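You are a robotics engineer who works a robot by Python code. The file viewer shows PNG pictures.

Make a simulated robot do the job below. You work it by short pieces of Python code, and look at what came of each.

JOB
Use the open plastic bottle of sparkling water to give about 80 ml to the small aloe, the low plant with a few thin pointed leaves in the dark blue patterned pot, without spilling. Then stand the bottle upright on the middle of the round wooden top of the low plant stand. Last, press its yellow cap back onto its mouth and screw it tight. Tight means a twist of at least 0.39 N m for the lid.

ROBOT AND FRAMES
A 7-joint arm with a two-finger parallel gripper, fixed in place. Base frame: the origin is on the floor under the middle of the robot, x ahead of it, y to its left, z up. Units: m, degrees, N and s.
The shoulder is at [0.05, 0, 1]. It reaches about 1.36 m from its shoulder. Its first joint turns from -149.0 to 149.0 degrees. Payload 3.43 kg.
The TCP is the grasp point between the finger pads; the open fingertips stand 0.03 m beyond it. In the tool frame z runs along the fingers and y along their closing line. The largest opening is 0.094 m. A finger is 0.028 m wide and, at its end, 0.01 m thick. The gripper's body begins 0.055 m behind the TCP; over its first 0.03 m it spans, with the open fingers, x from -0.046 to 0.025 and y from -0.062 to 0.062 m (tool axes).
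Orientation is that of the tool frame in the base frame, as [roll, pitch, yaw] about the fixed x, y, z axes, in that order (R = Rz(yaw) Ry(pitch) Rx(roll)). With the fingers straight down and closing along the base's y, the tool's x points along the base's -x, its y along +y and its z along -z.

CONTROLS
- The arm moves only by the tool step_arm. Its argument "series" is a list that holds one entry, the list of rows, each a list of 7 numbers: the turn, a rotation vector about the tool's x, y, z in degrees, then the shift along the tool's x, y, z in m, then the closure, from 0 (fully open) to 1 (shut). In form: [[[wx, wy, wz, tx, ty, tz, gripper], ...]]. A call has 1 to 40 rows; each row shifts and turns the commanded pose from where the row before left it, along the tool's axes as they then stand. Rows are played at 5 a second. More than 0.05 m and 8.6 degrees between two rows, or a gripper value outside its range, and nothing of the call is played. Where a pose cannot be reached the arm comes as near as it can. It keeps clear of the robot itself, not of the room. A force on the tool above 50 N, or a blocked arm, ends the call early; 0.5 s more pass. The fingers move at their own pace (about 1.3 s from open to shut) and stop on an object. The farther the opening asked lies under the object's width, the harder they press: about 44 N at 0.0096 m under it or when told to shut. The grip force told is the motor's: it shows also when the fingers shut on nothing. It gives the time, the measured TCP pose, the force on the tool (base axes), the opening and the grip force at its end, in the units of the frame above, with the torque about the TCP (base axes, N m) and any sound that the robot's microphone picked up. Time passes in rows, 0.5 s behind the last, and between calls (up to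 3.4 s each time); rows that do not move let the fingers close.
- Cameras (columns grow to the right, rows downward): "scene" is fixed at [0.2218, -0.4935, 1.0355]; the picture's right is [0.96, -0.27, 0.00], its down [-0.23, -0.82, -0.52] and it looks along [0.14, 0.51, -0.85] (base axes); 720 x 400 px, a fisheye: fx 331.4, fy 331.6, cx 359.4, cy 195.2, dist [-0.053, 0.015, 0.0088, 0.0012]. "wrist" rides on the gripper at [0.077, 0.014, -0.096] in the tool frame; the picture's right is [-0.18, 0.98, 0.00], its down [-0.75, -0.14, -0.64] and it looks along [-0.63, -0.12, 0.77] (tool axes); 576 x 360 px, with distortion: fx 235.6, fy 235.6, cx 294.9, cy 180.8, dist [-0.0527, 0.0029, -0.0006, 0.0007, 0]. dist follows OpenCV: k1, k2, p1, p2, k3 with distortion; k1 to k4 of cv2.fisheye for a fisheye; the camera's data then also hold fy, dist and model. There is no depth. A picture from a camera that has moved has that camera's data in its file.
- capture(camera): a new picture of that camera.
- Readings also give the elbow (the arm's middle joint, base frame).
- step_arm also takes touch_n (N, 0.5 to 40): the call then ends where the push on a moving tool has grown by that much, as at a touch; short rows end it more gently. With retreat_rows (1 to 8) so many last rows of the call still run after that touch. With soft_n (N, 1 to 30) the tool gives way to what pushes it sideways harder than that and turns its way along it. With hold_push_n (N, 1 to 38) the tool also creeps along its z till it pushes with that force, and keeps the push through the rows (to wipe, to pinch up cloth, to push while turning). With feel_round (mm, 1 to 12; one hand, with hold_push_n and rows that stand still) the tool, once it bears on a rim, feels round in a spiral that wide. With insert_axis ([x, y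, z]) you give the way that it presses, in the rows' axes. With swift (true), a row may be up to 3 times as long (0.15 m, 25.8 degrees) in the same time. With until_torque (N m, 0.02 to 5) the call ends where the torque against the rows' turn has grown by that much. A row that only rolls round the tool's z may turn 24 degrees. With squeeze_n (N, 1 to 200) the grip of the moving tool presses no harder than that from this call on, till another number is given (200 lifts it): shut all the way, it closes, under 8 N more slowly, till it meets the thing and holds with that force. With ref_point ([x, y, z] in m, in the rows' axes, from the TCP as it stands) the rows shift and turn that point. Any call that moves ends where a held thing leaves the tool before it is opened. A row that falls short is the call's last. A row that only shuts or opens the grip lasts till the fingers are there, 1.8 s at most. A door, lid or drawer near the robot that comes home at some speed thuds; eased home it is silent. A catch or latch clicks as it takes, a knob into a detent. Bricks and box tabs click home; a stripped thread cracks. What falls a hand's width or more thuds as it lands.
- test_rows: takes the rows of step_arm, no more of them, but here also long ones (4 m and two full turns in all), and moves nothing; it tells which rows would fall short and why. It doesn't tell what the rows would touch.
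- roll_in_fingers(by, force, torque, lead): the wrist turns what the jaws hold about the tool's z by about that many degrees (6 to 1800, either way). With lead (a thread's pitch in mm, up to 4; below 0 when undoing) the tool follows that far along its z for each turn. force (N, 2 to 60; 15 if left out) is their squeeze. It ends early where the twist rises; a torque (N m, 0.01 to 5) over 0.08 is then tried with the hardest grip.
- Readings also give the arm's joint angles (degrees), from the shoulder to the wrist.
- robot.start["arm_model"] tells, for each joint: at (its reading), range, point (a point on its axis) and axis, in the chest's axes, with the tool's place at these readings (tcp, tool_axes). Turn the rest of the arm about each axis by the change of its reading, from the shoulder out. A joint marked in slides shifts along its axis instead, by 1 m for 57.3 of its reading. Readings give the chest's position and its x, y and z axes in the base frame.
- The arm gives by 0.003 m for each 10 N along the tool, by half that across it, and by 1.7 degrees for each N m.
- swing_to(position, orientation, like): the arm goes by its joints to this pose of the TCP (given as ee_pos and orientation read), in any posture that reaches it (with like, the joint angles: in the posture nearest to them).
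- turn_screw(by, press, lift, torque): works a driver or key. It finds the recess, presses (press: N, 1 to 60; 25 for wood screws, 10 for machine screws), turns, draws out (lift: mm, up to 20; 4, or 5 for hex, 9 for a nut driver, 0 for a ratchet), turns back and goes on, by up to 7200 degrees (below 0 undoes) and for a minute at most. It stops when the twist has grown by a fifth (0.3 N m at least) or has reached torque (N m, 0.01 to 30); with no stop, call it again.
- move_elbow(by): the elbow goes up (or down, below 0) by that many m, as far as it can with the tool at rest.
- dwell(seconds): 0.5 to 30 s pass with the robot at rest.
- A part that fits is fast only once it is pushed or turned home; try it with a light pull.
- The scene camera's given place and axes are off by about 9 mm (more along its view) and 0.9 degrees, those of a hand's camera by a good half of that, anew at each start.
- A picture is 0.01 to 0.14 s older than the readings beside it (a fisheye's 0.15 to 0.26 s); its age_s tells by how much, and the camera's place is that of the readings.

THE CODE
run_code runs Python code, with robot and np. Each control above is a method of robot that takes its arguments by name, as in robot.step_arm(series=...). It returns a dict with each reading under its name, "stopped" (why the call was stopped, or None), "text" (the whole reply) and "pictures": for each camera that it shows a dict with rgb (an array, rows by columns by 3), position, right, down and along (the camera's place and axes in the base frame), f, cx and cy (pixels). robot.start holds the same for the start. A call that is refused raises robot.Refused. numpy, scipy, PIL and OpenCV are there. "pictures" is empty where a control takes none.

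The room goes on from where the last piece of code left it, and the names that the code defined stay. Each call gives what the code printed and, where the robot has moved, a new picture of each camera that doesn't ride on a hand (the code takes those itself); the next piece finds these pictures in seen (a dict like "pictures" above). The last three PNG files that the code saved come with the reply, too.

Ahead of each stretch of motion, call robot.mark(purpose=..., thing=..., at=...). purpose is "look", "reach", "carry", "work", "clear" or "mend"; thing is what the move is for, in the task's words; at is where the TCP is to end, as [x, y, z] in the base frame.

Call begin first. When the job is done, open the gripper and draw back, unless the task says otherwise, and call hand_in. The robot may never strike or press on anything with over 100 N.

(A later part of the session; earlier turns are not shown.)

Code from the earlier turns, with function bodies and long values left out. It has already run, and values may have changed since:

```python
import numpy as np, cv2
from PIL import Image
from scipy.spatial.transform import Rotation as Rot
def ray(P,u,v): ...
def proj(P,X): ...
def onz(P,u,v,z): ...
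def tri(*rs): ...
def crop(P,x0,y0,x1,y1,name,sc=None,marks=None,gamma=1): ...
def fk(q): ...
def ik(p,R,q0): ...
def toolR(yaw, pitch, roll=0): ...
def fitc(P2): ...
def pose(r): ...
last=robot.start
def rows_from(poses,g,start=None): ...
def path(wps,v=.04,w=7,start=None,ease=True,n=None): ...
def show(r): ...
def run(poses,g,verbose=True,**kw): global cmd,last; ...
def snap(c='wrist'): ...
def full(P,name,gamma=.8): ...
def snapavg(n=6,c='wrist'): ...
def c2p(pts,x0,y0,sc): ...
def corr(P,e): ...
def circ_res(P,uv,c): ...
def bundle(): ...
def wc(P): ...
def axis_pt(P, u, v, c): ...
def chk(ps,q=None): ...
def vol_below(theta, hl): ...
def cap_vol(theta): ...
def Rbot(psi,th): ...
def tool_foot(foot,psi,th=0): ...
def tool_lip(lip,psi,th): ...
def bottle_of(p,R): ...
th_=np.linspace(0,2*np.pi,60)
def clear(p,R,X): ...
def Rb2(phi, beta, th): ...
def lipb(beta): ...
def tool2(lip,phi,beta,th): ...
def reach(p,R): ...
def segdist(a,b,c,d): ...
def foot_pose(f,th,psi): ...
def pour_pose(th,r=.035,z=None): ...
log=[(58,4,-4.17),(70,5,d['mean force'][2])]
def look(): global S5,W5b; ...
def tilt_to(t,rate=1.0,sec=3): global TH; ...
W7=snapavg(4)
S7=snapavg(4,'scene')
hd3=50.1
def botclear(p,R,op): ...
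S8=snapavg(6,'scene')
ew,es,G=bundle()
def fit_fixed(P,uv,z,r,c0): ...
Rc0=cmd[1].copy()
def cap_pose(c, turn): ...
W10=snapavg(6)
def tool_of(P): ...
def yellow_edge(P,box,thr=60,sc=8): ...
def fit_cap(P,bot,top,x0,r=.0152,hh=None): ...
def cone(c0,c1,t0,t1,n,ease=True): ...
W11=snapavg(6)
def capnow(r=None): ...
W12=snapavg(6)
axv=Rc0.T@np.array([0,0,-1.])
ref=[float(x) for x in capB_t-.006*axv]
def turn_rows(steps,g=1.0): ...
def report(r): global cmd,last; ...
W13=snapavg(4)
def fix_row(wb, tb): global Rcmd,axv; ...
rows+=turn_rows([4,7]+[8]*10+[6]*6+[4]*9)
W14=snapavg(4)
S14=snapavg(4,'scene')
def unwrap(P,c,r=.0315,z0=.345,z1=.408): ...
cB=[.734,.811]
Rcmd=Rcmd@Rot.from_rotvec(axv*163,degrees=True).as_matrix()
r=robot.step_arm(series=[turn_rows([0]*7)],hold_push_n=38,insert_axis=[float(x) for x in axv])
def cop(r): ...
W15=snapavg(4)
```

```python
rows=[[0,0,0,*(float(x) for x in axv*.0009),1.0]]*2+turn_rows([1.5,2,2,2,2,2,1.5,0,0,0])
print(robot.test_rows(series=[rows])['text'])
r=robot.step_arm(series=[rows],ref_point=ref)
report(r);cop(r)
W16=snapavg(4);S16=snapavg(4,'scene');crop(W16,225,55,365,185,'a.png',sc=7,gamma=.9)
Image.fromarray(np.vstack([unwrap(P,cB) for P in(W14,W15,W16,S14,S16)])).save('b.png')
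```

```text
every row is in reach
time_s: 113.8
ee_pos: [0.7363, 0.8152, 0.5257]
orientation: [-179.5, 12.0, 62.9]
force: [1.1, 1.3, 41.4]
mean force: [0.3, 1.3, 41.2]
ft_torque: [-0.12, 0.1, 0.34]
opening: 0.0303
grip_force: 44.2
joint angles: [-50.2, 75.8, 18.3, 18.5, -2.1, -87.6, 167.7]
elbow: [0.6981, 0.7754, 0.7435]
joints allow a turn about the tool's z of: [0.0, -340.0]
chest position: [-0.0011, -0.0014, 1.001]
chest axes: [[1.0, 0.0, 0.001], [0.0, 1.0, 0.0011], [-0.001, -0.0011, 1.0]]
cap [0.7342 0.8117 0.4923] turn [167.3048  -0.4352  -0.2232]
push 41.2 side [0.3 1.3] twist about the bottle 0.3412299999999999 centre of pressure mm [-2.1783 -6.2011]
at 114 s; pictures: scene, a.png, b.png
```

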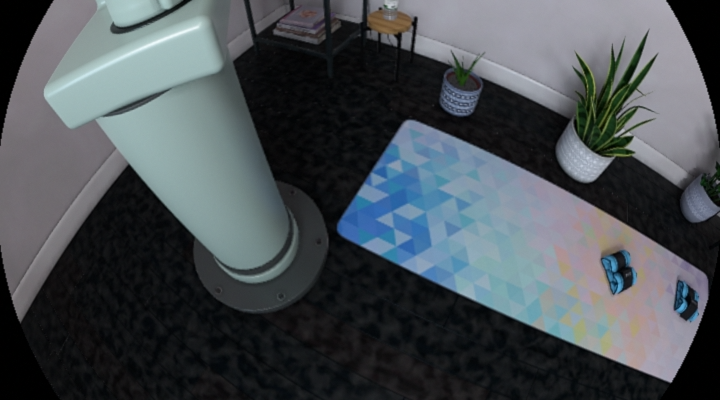

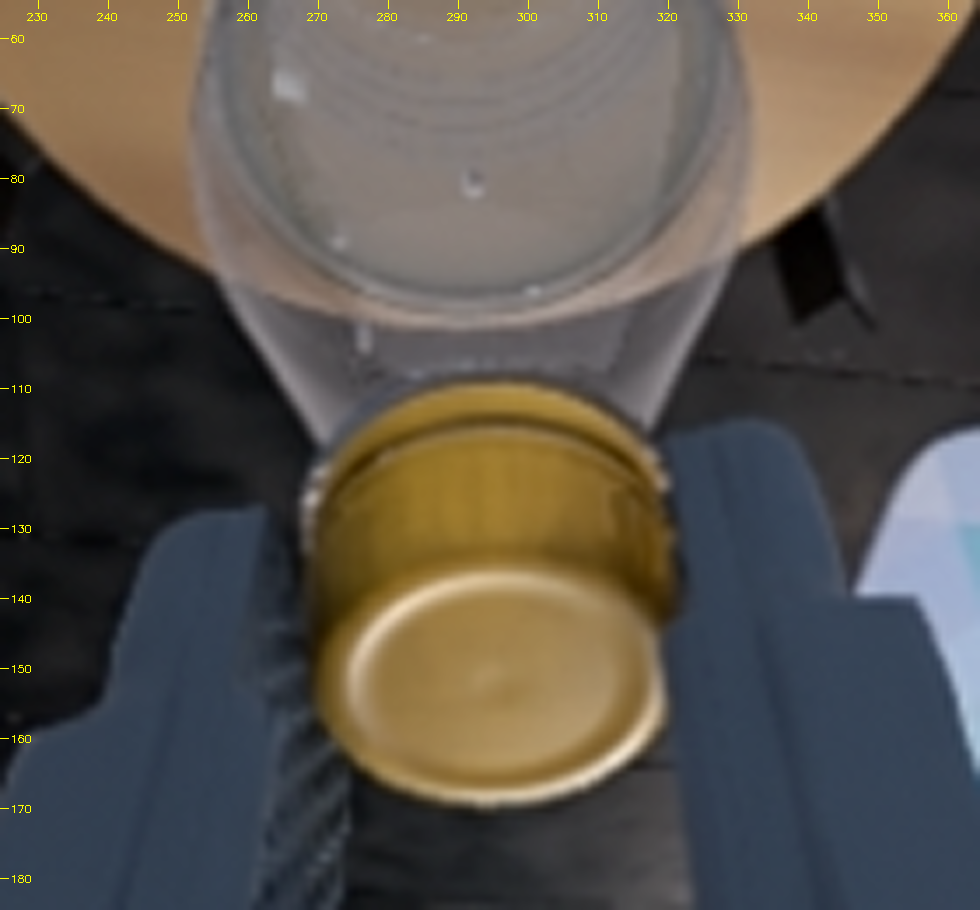

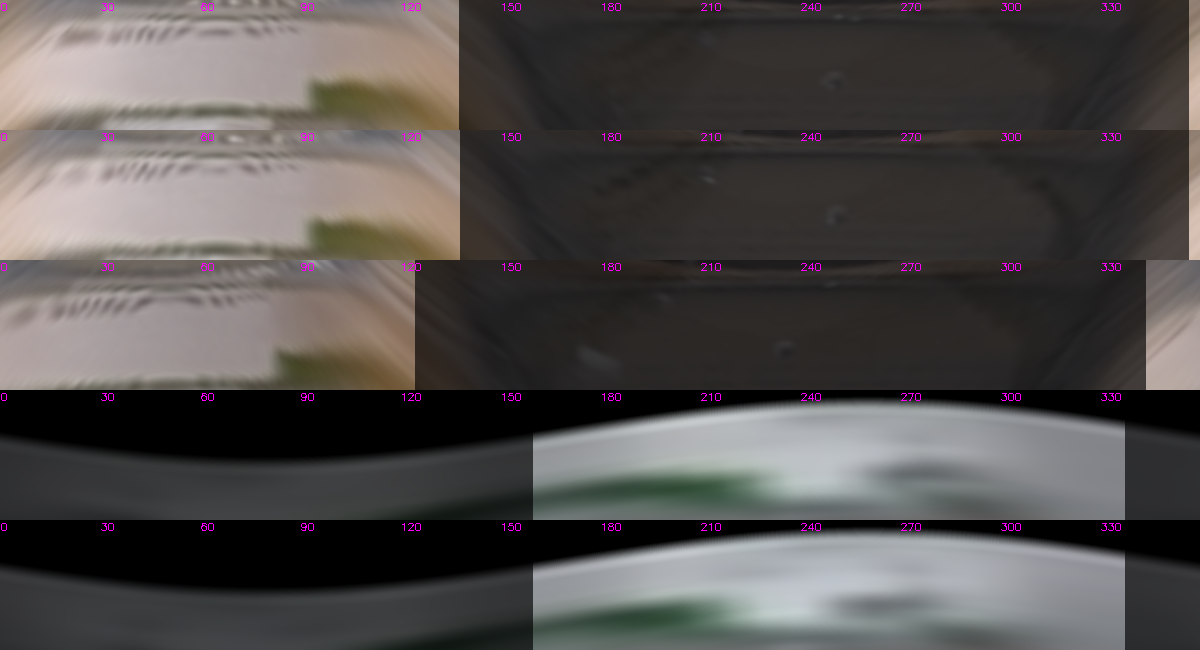

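```python
T=[]
for i in range(6):
    d=robot.dwell(seconds=.5);T.append(d['ft_torque']+d['mean force']+[d['time_s']])
T=np.array(T);print(T,T.mean(0))
a=np.abs(S16['rgb'].astype(int)-S8['rgb'].astype(int))
Image.fromarray(np.hstack([cv2.resize((255*(P['rgb'][0:90,350:430]/255.)**.6).astype(np.uint8),None,fx=6,fy=6,interpolation=cv2.INTER_CUBIC) for P in(S7,S14,S16)])).save('c.png')
```

```text
[[ -0.12   0.11   0.35  -0.06   1.17  41.53 114.3 ]
 [ -0.15   0.08   0.27   0.43   1.27  41.41 114.8 ]
 [ -0.21   0.09   0.23   0.66   0.84  41.65 115.3 ]
 [ -0.16   0.09   0.19   0.89   0.97  41.18 115.8 ]
 [ -0.15   0.13   0.1    0.61   0.94  41.27 116.4 ]
 [ -0.15   0.11   0.07   0.98   1.07  40.97 116.9 ]] [ -0.1567   0.1017   0.2017   0.585    1.0433  41.335  115.5833]
at 117 s; pictures: scene, c.png
```

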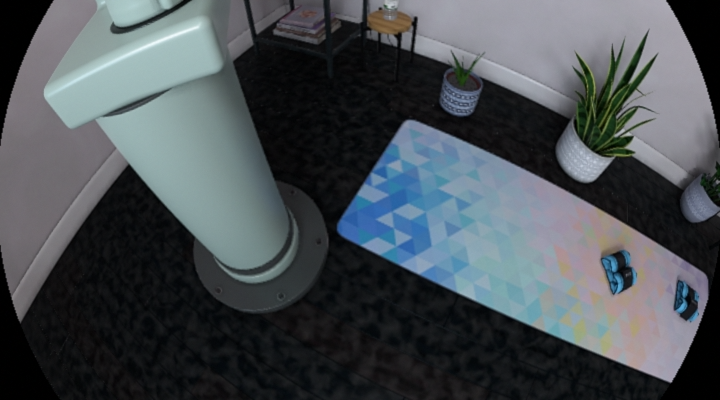

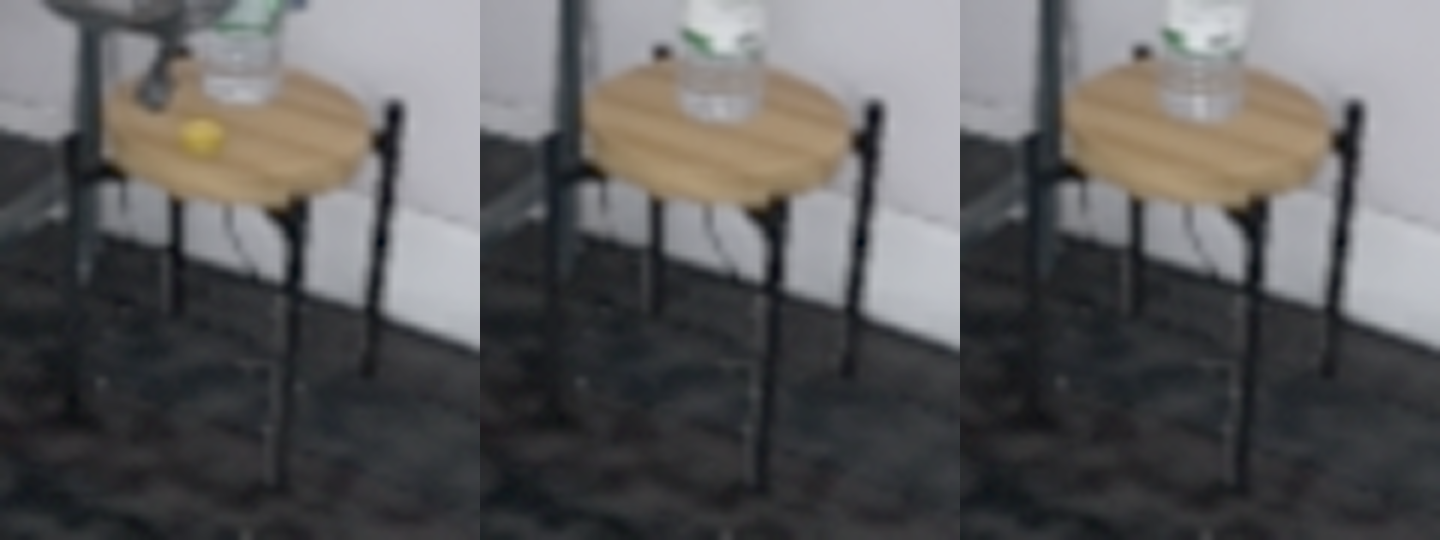

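```python
report(d)
W17=snapavg(4);crop(W17,225,55,365,185,'a.png',sc=7,gamma=.9)
Image.fromarray(np.vstack([cv2.resize(P['rgb'][0:70,250:340],None,fx=8,fy=4,interpolation=cv2.INTER_CUBIC) for P in(W15,W16,W17)])).save('b.png')
for P in(W14,W15,W16,W17):
    p,R=tool_of(P);print(p,-Rot.from_matrix(R@Rc0.T).as_euler('zyx',degrees=True))
```

```text
time_s: 116.9
ee_pos: [0.7363, 0.815, 0.5256]
orientation: [-179.6, 12.0, 62.4]
force: [-0.2, 0.9, 40.7]
mean force: [0.98, 1.07, 40.97]
ft_torque: [-0.15, 0.11, 0.07]
opening: 0.03
grip_force: 43.9
joint angles: [-50.2, 75.8, 18.3, 18.5, -2.0, -87.7, 168.2]
elbow: [0.6981, 0.7754, 0.7435]
chest position: [-0.0011, -0.0014, 1.001]
chest axes: [[1.0, 0.0, 0.001], [0.0, 1.0, 0.0011], [-0.001, -0.0011, 1.0]]
cap [0.7342 0.8115 0.4922] turn [167.7837  -0.3466  -0.1815]
[0.7347 0.8153 0.5256] [154.1543  -0.9578  -0.0642]
[0.7348 0.8163 0.5251] [154.2819  -0.8269  -0.0245]
[0.7362 0.8148 0.5236] [167.2516  -0.3963  -0.427 ]
[0.7357 0.8144 0.526 ] [167.784   -0.4978  -0.237 ]
at 117 s; pictures: a.png, b.png
```

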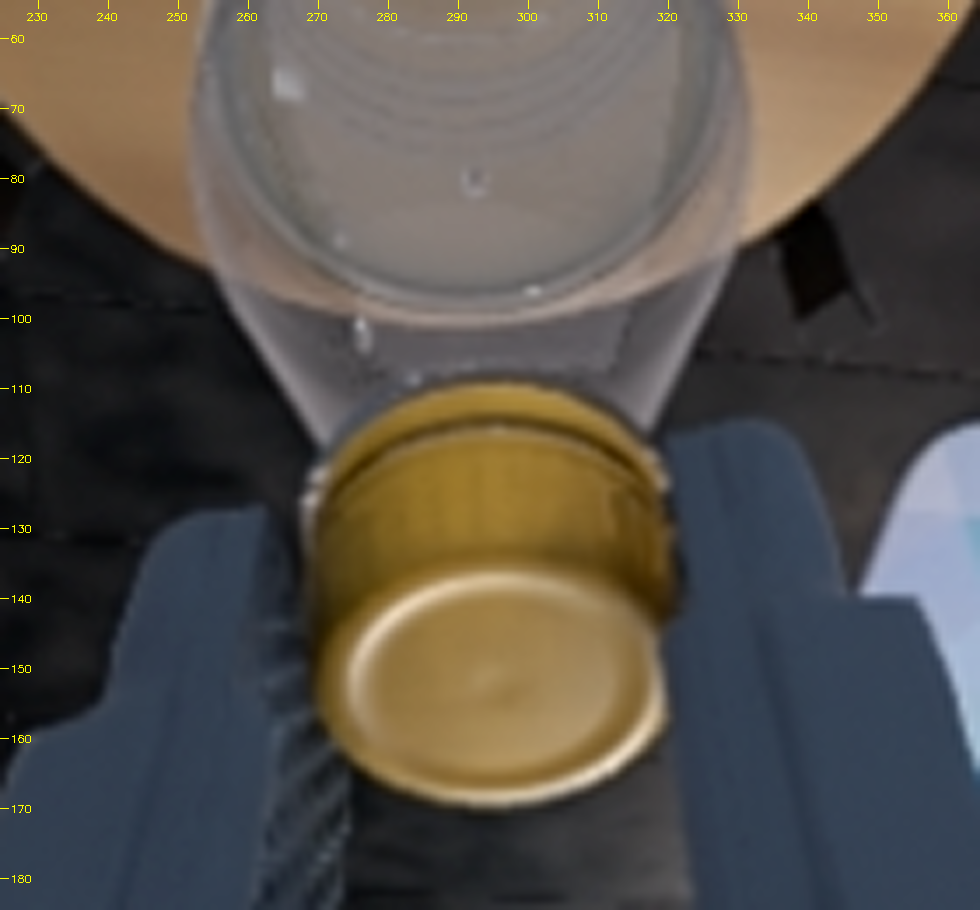

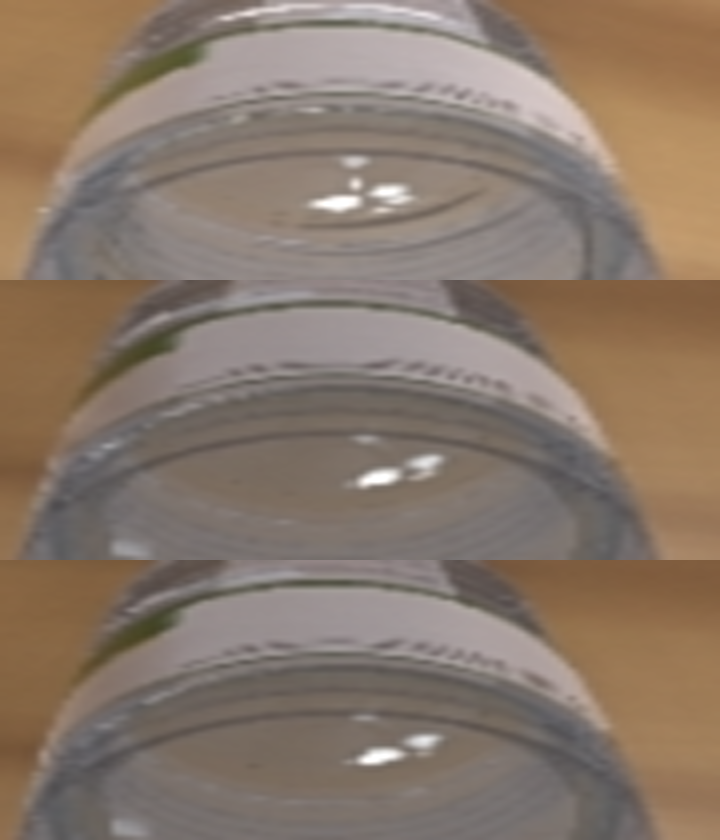

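```python
Rcmd=Rcmd@Rot.from_rotvec(axv*13,degrees=True).as_matrix()
robot.mark(purpose='work',thing='screw the yellow cap tight: new grip for the last stroke',at=[.7349,.8114,.525])
r=robot.step_arm(series=[turn_rows([0]*5)],hold_push_n=1.5,insert_axis=[float(x) for x in axv])
report(r)
F=r['force'][2]
if abs(F)<6:
    cmd=(np.array(r['ee_pos'])-[0,0,F*.0003],Rcmd)
    AXc=np.array([.7349,.8114]);zb=capnow(r)[2];print('cap bottom',zb)
    def vpose(turn,z): return np.r_[AXc,z],Rot.from_euler('z',-turn,degrees=True).as_matrix()@toolR(hd3,90)
    ZV=zb+.0322
    ps=path([(cmd[0]*.5+vpose(0,ZV)[0]*.5+[0,0,.001],Rot.from_euler('z',-125,degrees=True).as_matrix()@toolR(hd3,85)),vpose(78,ZV)],w=8)
    print(len(ps),chk(ps)[-1].round(1),robot.test_rows(series=[rows_from(ps,.55)])['text'])
    r=run([cmd]+ps,.55)
    W18=snapavg(4);crop(W18,225,55,365,185,'a.png',sc=7,gamma=.9,marks=proj(wc(W18),[[*AXc,zb+.0125]]))
```

```text
time_s: 118.1
ee_pos: [0.7376, 0.8142, 0.5254]
orientation: [-179.5, 11.8, 62.3]
force: [0.5, 0.2, 1.7]
mean force: [0.45, 0.51, 12.73]
ft_torque: [0.05, 0.02, 0.04]
opening: 0.03
grip_force: 44.2
joint angles: [-50.2, 75.9, 18.3, 18.4, -1.9, -87.6, 168.3]
elbow: [0.7002, 0.7742, 0.7468]
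joints allow a turn about the tool's z of: [0.0, -340.0]
chest position: [0.0003, -0.0001, 0.9993]
chest axes: [[1.0, 0.0, 0.0], [0.0, 1.0, 0.0], [0.0, 0.0, 1.0]]
cap [0.7355 0.8109 0.492 ] turn [167.9043  -0.3398  -0.4048]
cap bottom 0.49199570294202816
14 [-49.8  75.4  17.1  17.1   0.  -75.4  77.7] every row is in reach
time_s: 121.8
ee_pos: [0.7343, 0.8103, 0.5235]
orientation: [179.9, 0.1, 152.2]
force: [0.4, 0.2, 0.0]
ft_torque: [0.0, 0.01, -0.01]
opening: 0.042
grip_force: 0.0
joint angles: [-49.8, 75.4, 17.0, 17.2, -0.1, -75.4, 77.7]
elbow: [0.6703, 0.7384, 0.7484]
joints allow a turn about the tool's z of: [90.0, -250.0]
chest position: [0.0004, -0.0001, 0.9993]
chest axes: [[1.0, 0.0, -0.0001], [0.0, 1.0, 0.0], [0.0001, 0.0, 1.0]]
err mm [-0.6    -1.1    -0.6957] [ 0.0417 -0.1351  0.1001]
at 122 s; pictures: scene, a.png
```

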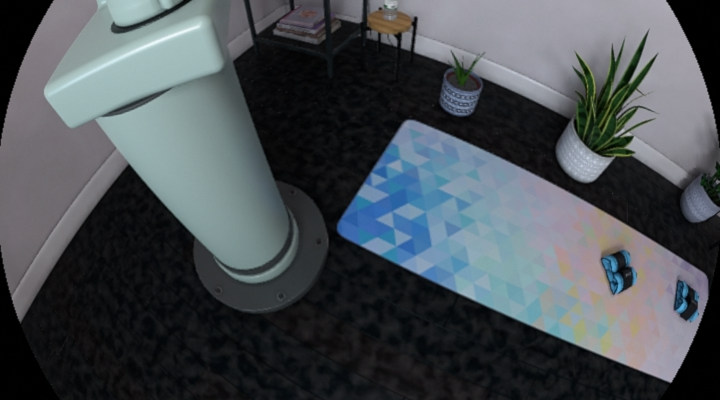

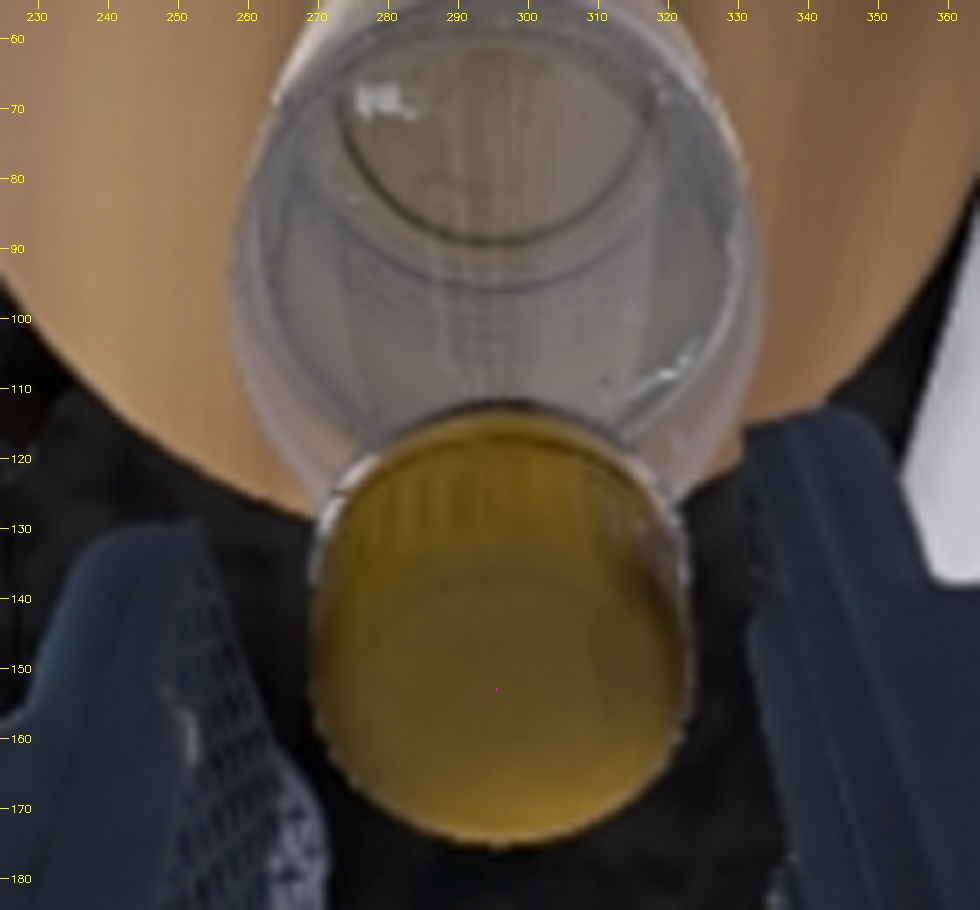

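```python
top18=c2p([(311,680),(322,740),(358,792),(420,832),(500,846),(570,833),(635,797),(678,740),(692,670)],225,55,7)
bot18=c2p([(345,520),(385,475),(440,447),(500,438),(560,447),(610,472),(650,515)],225,55,7)
x18,e=fit_cap(W18,bot18,top18,[.735,.811,.492]);p18,R18=tool_of(W18);print(x18,e,R18.T@(x18[:3]-p18))
for zt in(.030,.0315,.033):
    z=p18[2]-zt
    a=fit_fixed(W18,bot18,z,.0152,[.735,.811]);b=fit_fixed(W18,top18,z+.012,.0151,[.735,.811])
    print(zt,R18.T@(np.r_[a[0],z]-p18),a[1],R18.T@(np.r_[b[0],z]-p18),b[1])
```

```text
[0.7353 0.8115 0.4904 0.0148] 0.1300383992951862 [0.     0.001  0.0336]
0.03 [0.0015 0.0012 0.03  ] 0.24103293014954316 [0.0006 0.0011 0.03  ] 0.16478131773698326
0.0315 [0.0009 0.0011 0.0315] 0.17499353049118924 [-0.0006  0.0009  0.0315] 0.2047772474628705
0.033 [0.0003 0.001  0.033 ] 0.11103538109968054 [-0.0018  0.0007  0.033 ] 0.4078844687942074
at 122 s; pictures: none, as the robot has not moved
```

```python
r=robot.step_arm(series=[[[0,0,0,0,0,0,1.0]]],squeeze_n=200);print(r['opening'],r['grip_force'],r['force'])
r=robot.step_arm(series=[[[0,0,0,0,0,0,1.0]]*7],hold_push_n=38);print(r['force'],r['stopped'])
r=robot.step_arm(series=[[[0,0,0,0,0,.0012,1.0]]*2+[[0,0,0,0,0,0,1.0]]*3])
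report(r);cop(r)
W19=snapavg(4);S19=snapavg(4,'scene');crop(W19,225,15,365,185,'a.png',sc=6,gamma=.7)
```

```text
0.0304 43.5 [0.8, 1.2, -0.4]
[-0.8, -0.1, 37.4] None
time_s: 125.6
ee_pos: [0.7348, 0.8111, 0.5237]
orientation: [179.8, 0.0, 152.1]
force: [-0.5, 0.3, 41.7]
mean force: [-0.83, 0.09, 41.92]
ft_torque: [-0.12, 0.12, -0.01]
opening: 0.0304
grip_force: 44.2
joint angles: [-49.9, 75.3, 17.0, 17.2, 0.0, -75.3, 77.7]
elbow: [0.6709, 0.738, 0.7464]
joints allow a turn about the tool's z of: [90.0, -250.0]
chest position: [-0.0003, -0.0007, 1.0]
chest axes: [[1.0, 0.0, 0.001], [0.0, 1.0, 0.0011], [-0.001, -0.0011, 1.0]]
cap [0.7322 0.8126 0.4902] turn [ 78.5172 -10.4949  -5.855 ]
push 41.92 side [-0.83  0.09] twist about the bottle -0.010304999999999967 centre of pressure mm [ 1.9463 -3.4859]
at 126 s; pictures: scene, a.png
```

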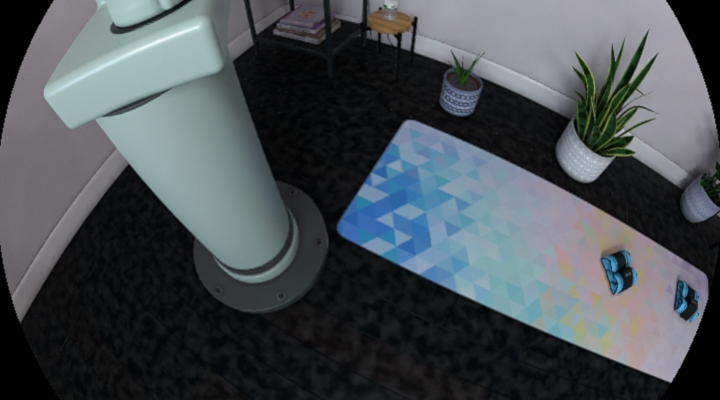

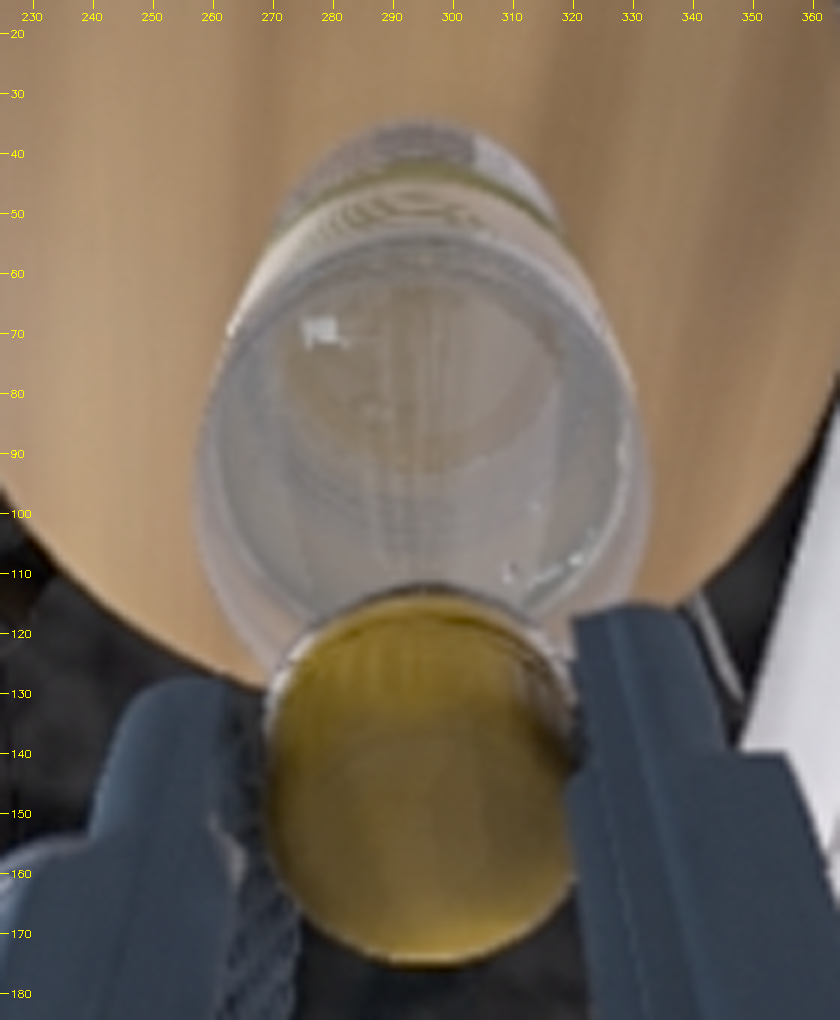

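```python
r=robot.step_arm(series=[[[0,0,0,0,0,.0011,1.0]]*2]);print(r['force'],r['ft_torque'],r['stopped'])
if not r['stopped']:
    r=robot.step_arm(series=[[[0,0,2.0,0,0,0,1.0]]*12],until_torque=.43)
    report(r);cop(r)
W20=snapavg(4);S20=snapavg(4,'scene')
Image.fromarray(np.hstack([cv2.resize((255*(P['rgb'][25:185,245:345]/255.)**.8).astype(np.uint8),None,fx=6,fy=6,interpolation=cv2.INTER_CUBIC) for P in(W19,W20)])).save('a.png')
Image.fromarray(np.vstack([unwrap(P,cB) for P in(W19,W20,S19,S20)])).save('b.png')
```

```text
[-1.0, 0.2, 46.3] [-0.07, 0.09, -0.04] None
time_s: 127.2
ee_pos: [0.7356, 0.8124, 0.5229]
orientation: [179.4, 0.3, 149.9]
force: [-0.3, -0.3, 5.8]
ft_torque: [0.05, 0.03, 0.05]
opening: 0.0303
grip_force: 44.1
joint angles: [-49.9, 75.4, 17.0, 17.2, -0.2, -74.8, 80.0]
elbow: [0.6713, 0.7367, 0.7486]
joints allow a turn about the tool's z of: [90.0, -250.0]
chest position: [0.0002, -0.001, 1.0011]
chest axes: [[1.0, 0.0, 0.0001], [0.0, 1.0, 0.0002], [-0.0001, -0.0002, 1.0]]
stopped in row 3: the torque grew by the amount asked; the commanded pose is now the measured one
cap [0.7333 0.8141 0.4894] turn [80.6886 -9.8056 -6.4422]
push 5.8 side [-0.3 -0.3] twist about the bottle 0.04994000000000001 centre of pressure mm [ 5.0924 13.662 ]
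at 127 s; pictures: scene, a.png, b.png
```

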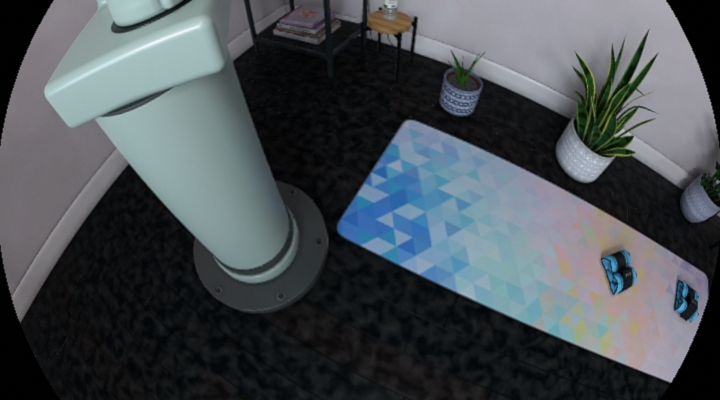

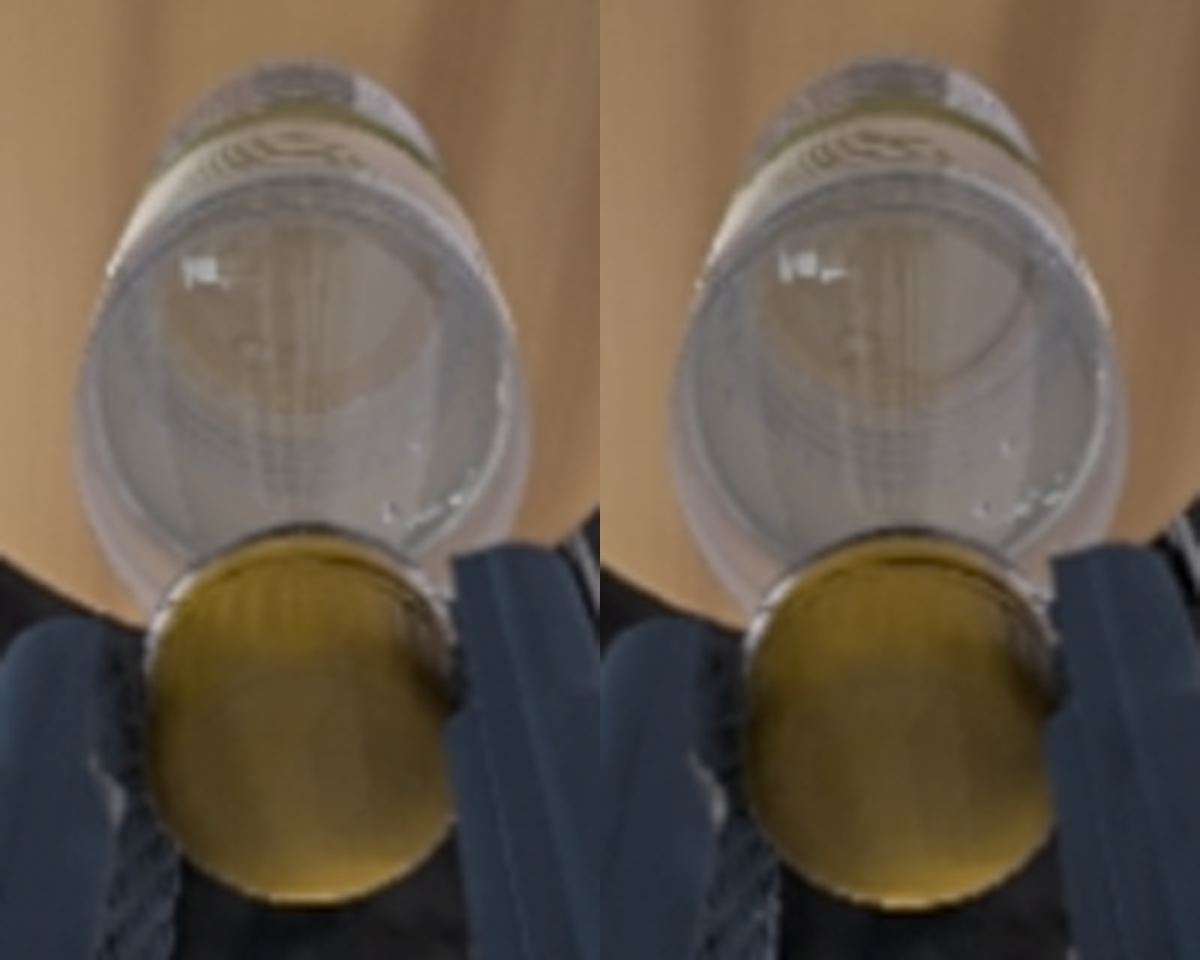

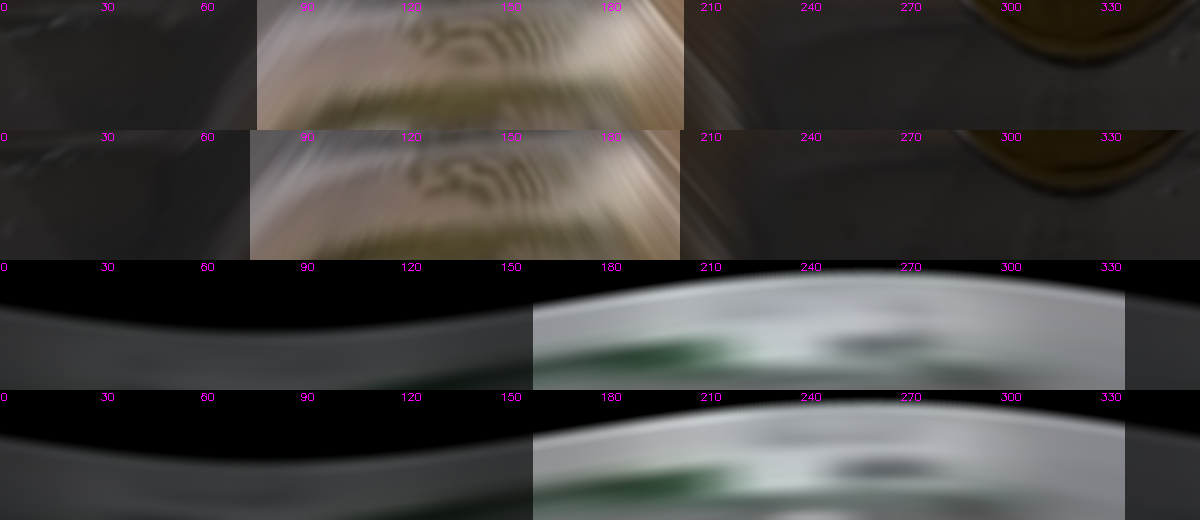

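```python
p,R=pose(last);Rt=Rot.from_euler('z',-80,degrees=True).as_matrix()@toolR(hd3,90)
w=np.degrees(Rot.from_matrix(R.T@Rt).as_rotvec());w[2]=0;w*=.7
t=R.T@np.array([.7349-p[0],.8113-p[1],0]);t[2]=0
print(w,t)
r=robot.step_arm(series=[[[*map(float,w),*map(float,t),1.0]]+[[0,0,0,0,0,0,1.0]]*7],hold_push_n=38);print(r['force'],r['ft_torque'],r['stopped'])
dz=float(np.clip((46-r['force'][2])/1.95*.001,0,.0046))
r=robot.step_arm(series=[[[0,0,0,0,0,dz/2,1.0]]*2]);print(r['force'],r['ft_torque'],r['stopped']);cop(r)
if not r['stopped']:
    r=robot.step_arm(series=[[[0,0,1.0,0,0,0,1.0]]*9],until_torque=.52)
    report(r);cop(r)
W21=snapavg(4);S21=snapavg(4,'scene')
Image.fromarray(np.hstack([cv2.resize((255*(P['rgb'][25:185,245:345]/255.)**.8).astype(np.uint8),None,fx=6,fy=6,interpolation=cv2.INTER_CUBIC) for P in(W19,W21)])).save('a.png')
Image.fromarray(np.vstack([unwrap(P,cB) for P in(W19,W21,S19,S21)])).save('b.png')
```

```text
[0.4196 0.2107 0.    ] [ 0.0001 -0.0013  0.    ]
[0.2, 0.6, 37.7] [0.03, -0.09, 0.06] None
[1.0, 0.3, 47.4] [0.05, -0.12, 0.08] None
push 47.4 side [1.  0.3] twist about the bottle 0.07952999999999998 centre of pressure mm [-1.2315  0.3447]
time_s: 132.8
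ee_pos: [0.735, 0.8126, 0.522]
orientation: [179.5, 0.4, 141.6]
force: [1.7, 0.6, 44.0]
ft_torque: [-0.04, -0.01, 0.41]
opening: 0.03
grip_force: 44.0
joint angles: [-49.9, 75.2, 17.0, 17.2, -0.4, -74.8, 88.4]
elbow: [0.6724, 0.7398, 0.745]
joints allow a turn about the tool's z of: [80.0, -260.0]
chest position: [-0.0011, -0.0011, 0.9997]
chest axes: [[1.0, 0.0, 0.001], [0.0, 1.0, 0.0012], [-0.001, -0.0012, 1.0]]
cap [0.733  0.8145 0.4885] turn [89.0326 -8.7592 -7.6512]
push 44.0 side [1.7 0.6] twist about the bottle 0.40842999999999996 centre of pressure mm [-7.7173 -2.7848]
at 133 s; pictures: scene, a.png, b.png
```

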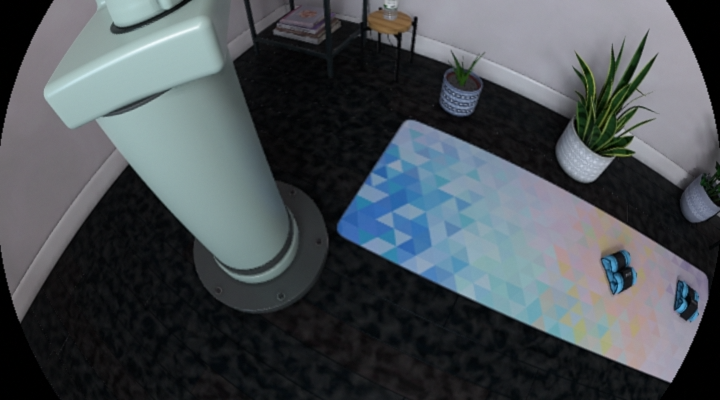

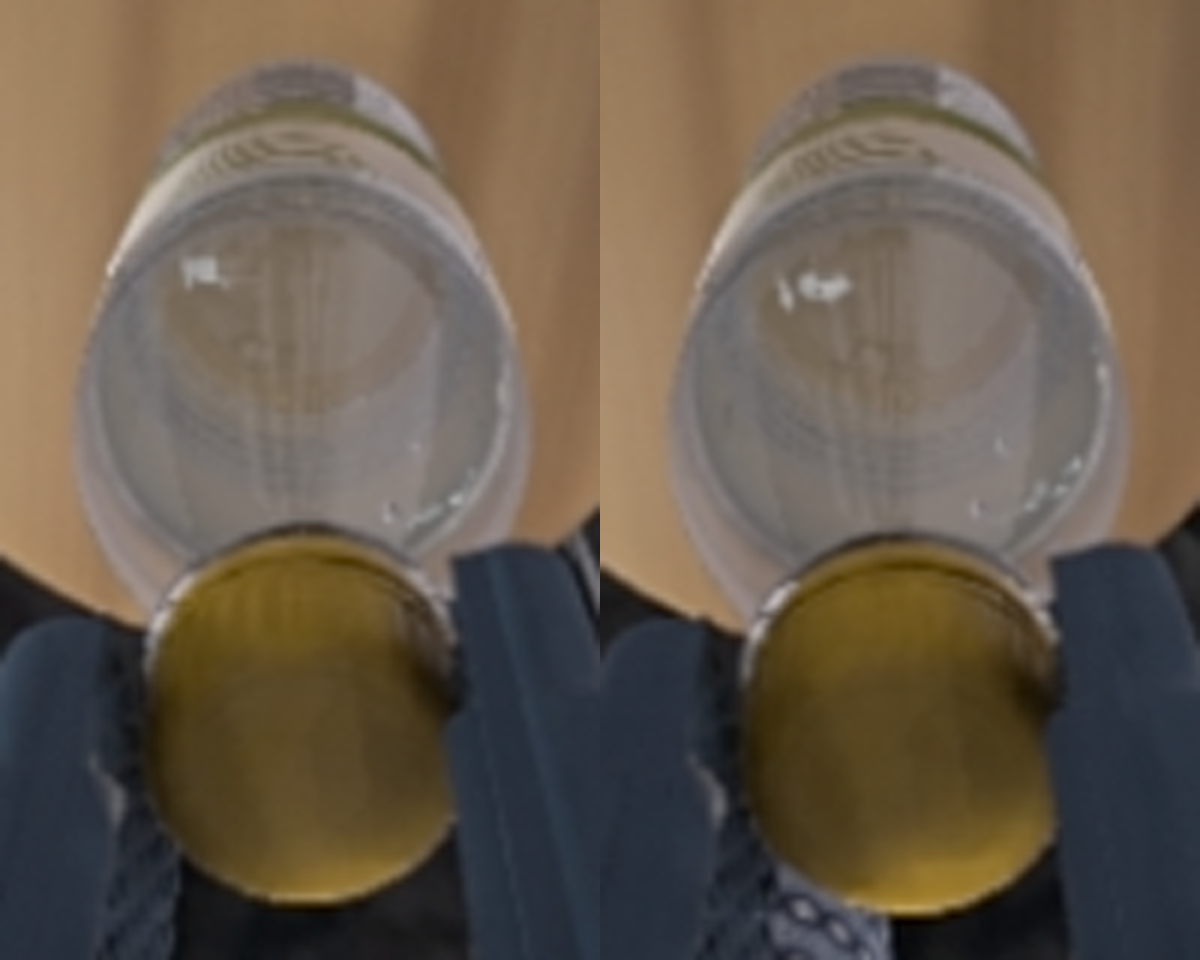

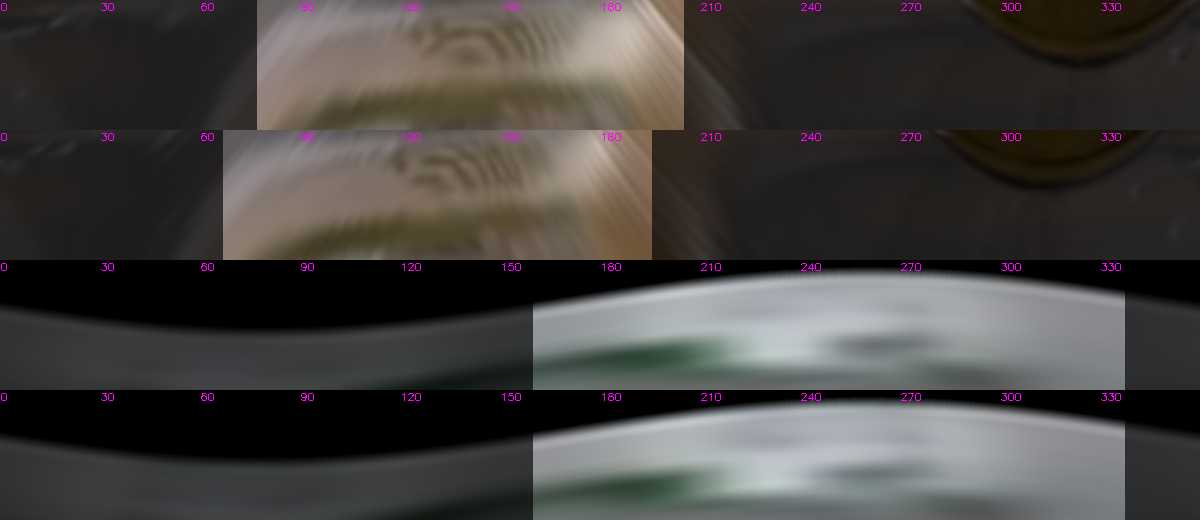

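```python
for i in range(3):
    d=robot.dwell(seconds=.5);print(d['time_s'],d['ft_torque'],d['mean force'],d['orientation'],d['ee_pos'])
last=d
```

```text
133.3 [-0.04, -0.03, 0.26] [1.66, 0.92, 43.94] [179.6, 0.4, 141.3] [0.735, 0.8125, 0.522]
133.8 [-0.05, -0.11, 0.21] [1.36, 0.37, 44.03] [179.5, 0.4, 141.2] [0.7351, 0.8125, 0.522]
134.3 [-0.1, -0.1, 0.13] [0.9, 0.09, 44.31] [179.8, 0.4, 141.0] [0.7351, 0.8128, 0.522]
at 134 s; pictures: scene
```

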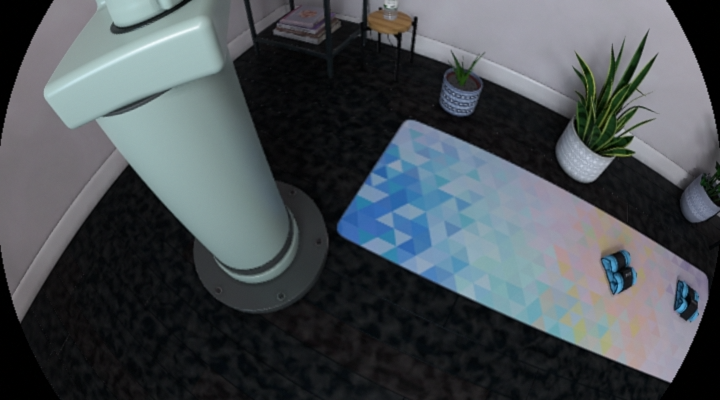

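```python
robot.mark(purpose='clear',thing='yellow cap and bottle',at=[.66,.72,.66])
r=robot.step_arm(series=[[[0,0,0,0,0,0,1.0]]*5],hold_push_n=1.5);last=r;print(r['force'],r['ee_pos'],r['stopped'])
assert abs(r['force'][2])<6
cmd=pose(r)
ps=path([(cmd[0]+[0,0,.035],cmd[1]),(cmd[0]+[-.015,-.018,.085],Rot.from_euler('z',-65,degrees=True).as_matrix()@toolR(hd3,88)),([.66,.72,.66],Rot.from_euler('z',-20,degrees=True).as_matrix()@toolR(hd3,82))],v=.028,w=8)
print(robot.test_rows(series=[rows_from(ps,0)])['text'])
r=run([cmd]+ps,[.45]+list(np.interp(np.arange(len(ps)),[0,5],[.4,0])))
W22=snapavg(5);S22=snapavg(5,'scene');full(W22,'w.png')
crop(S22,340,0,500,125,'a.png',gamma=.7)
```

```text
[0.9, 0.9, 1.3] [0.734, 0.8099, 0.5215] None
every row is in reach
time_s: 138.9
ee_pos: [0.6608, 0.7227, 0.6616]
orientation: [179.9, 7.9, -149.7]
force: [-0.2, -0.2, 0.1]
ft_torque: [-0.01, -0.03, 0.01]
opening: 0.0938
grip_force: 0.1
joint angles: [-50.3, 81.3, 12.3, 12.4, -2.8, -73.9, 20.6]
elbow: [0.5745, 0.6308, 0.8725]
joints allow a turn about the tool's z of: [150.0, -190.0]
chest position: [-0.0003, -0.0003, 0.9988]
chest axes: [[1.0, 0.0, 0.0], [0.0, 1.0, 0.0], [0.0, 0.0, 1.0]]
err mm [0.8 2.7 1.6] [0.0353 0.1362 0.2138]
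at 139 s; pictures: scene, w.png, a.png
```

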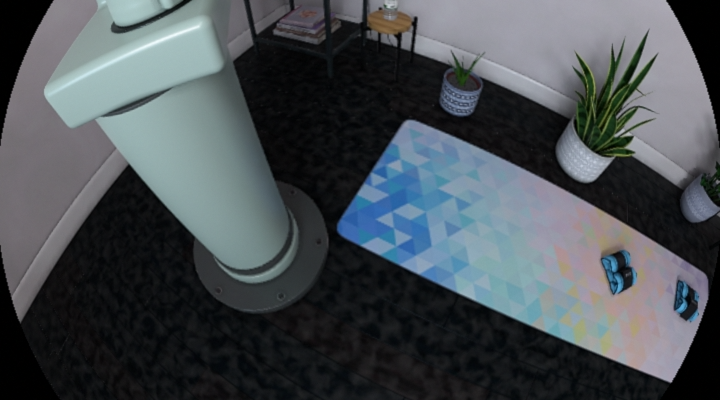

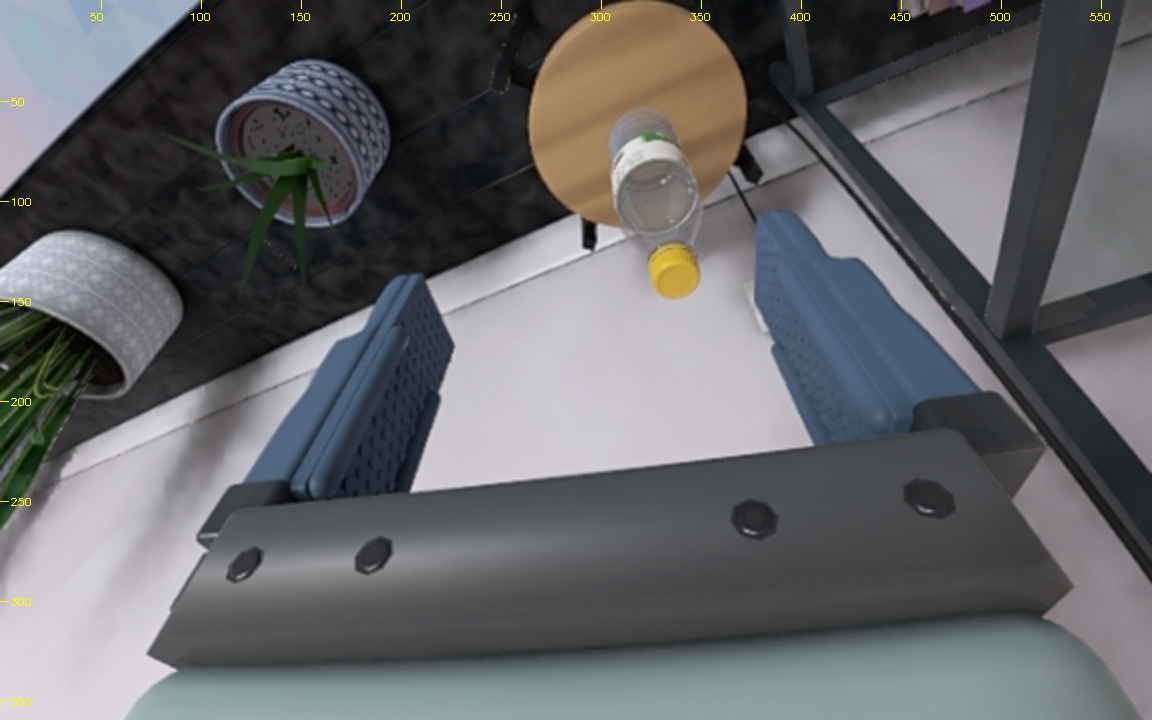

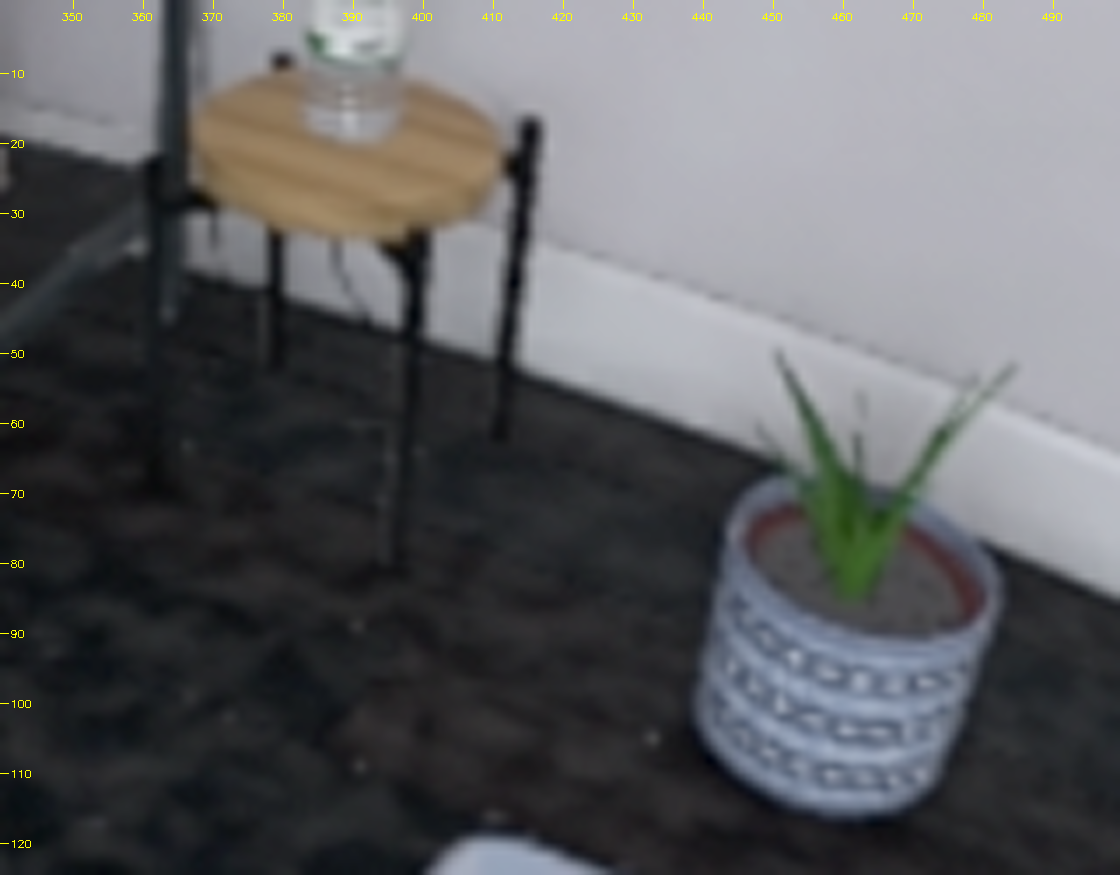

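```python
X=np.c_[G['stand'][0]+G['stand'][3]*np.cos(th_),G['stand'][1]+G['stand'][3]*np.sin(th_),np.full(60,.288)]
Y=np.c_[.7349+.03*np.cos(th_),.8114+.03*np.sin(th_),np.full(60,.292)]
crop(W22,250,0,390,160,'a.png',sc=6,gamma=.9,marks=proj(wc(W22),np.r_[X,Y,[[.7349,.8114,.504]]]))
crop(W22,60,0,240,170,'b.png',sc=6,gamma=.6)
print('bottle from the middle of the top, mm',np.linalg.norm(G['stand'][:2]-[.7349,.8114])*1000, log)
```

```text
bottle from the middle of the top, mm 6.770937206030769 [(58, 4, -4.17), (70, 5, -4.13), (75.5, 3, -4.25), (77.5, 3, -4.06), (79.7, 3, -3.75), (79.7, 5, -3.73), (81.3, 3, -3.56), (81.3, 7, -3.45), (81.58, 2, -3.33), (81.58, 7, -3.32)]
at 139 s; pictures: a.png, b.png
```

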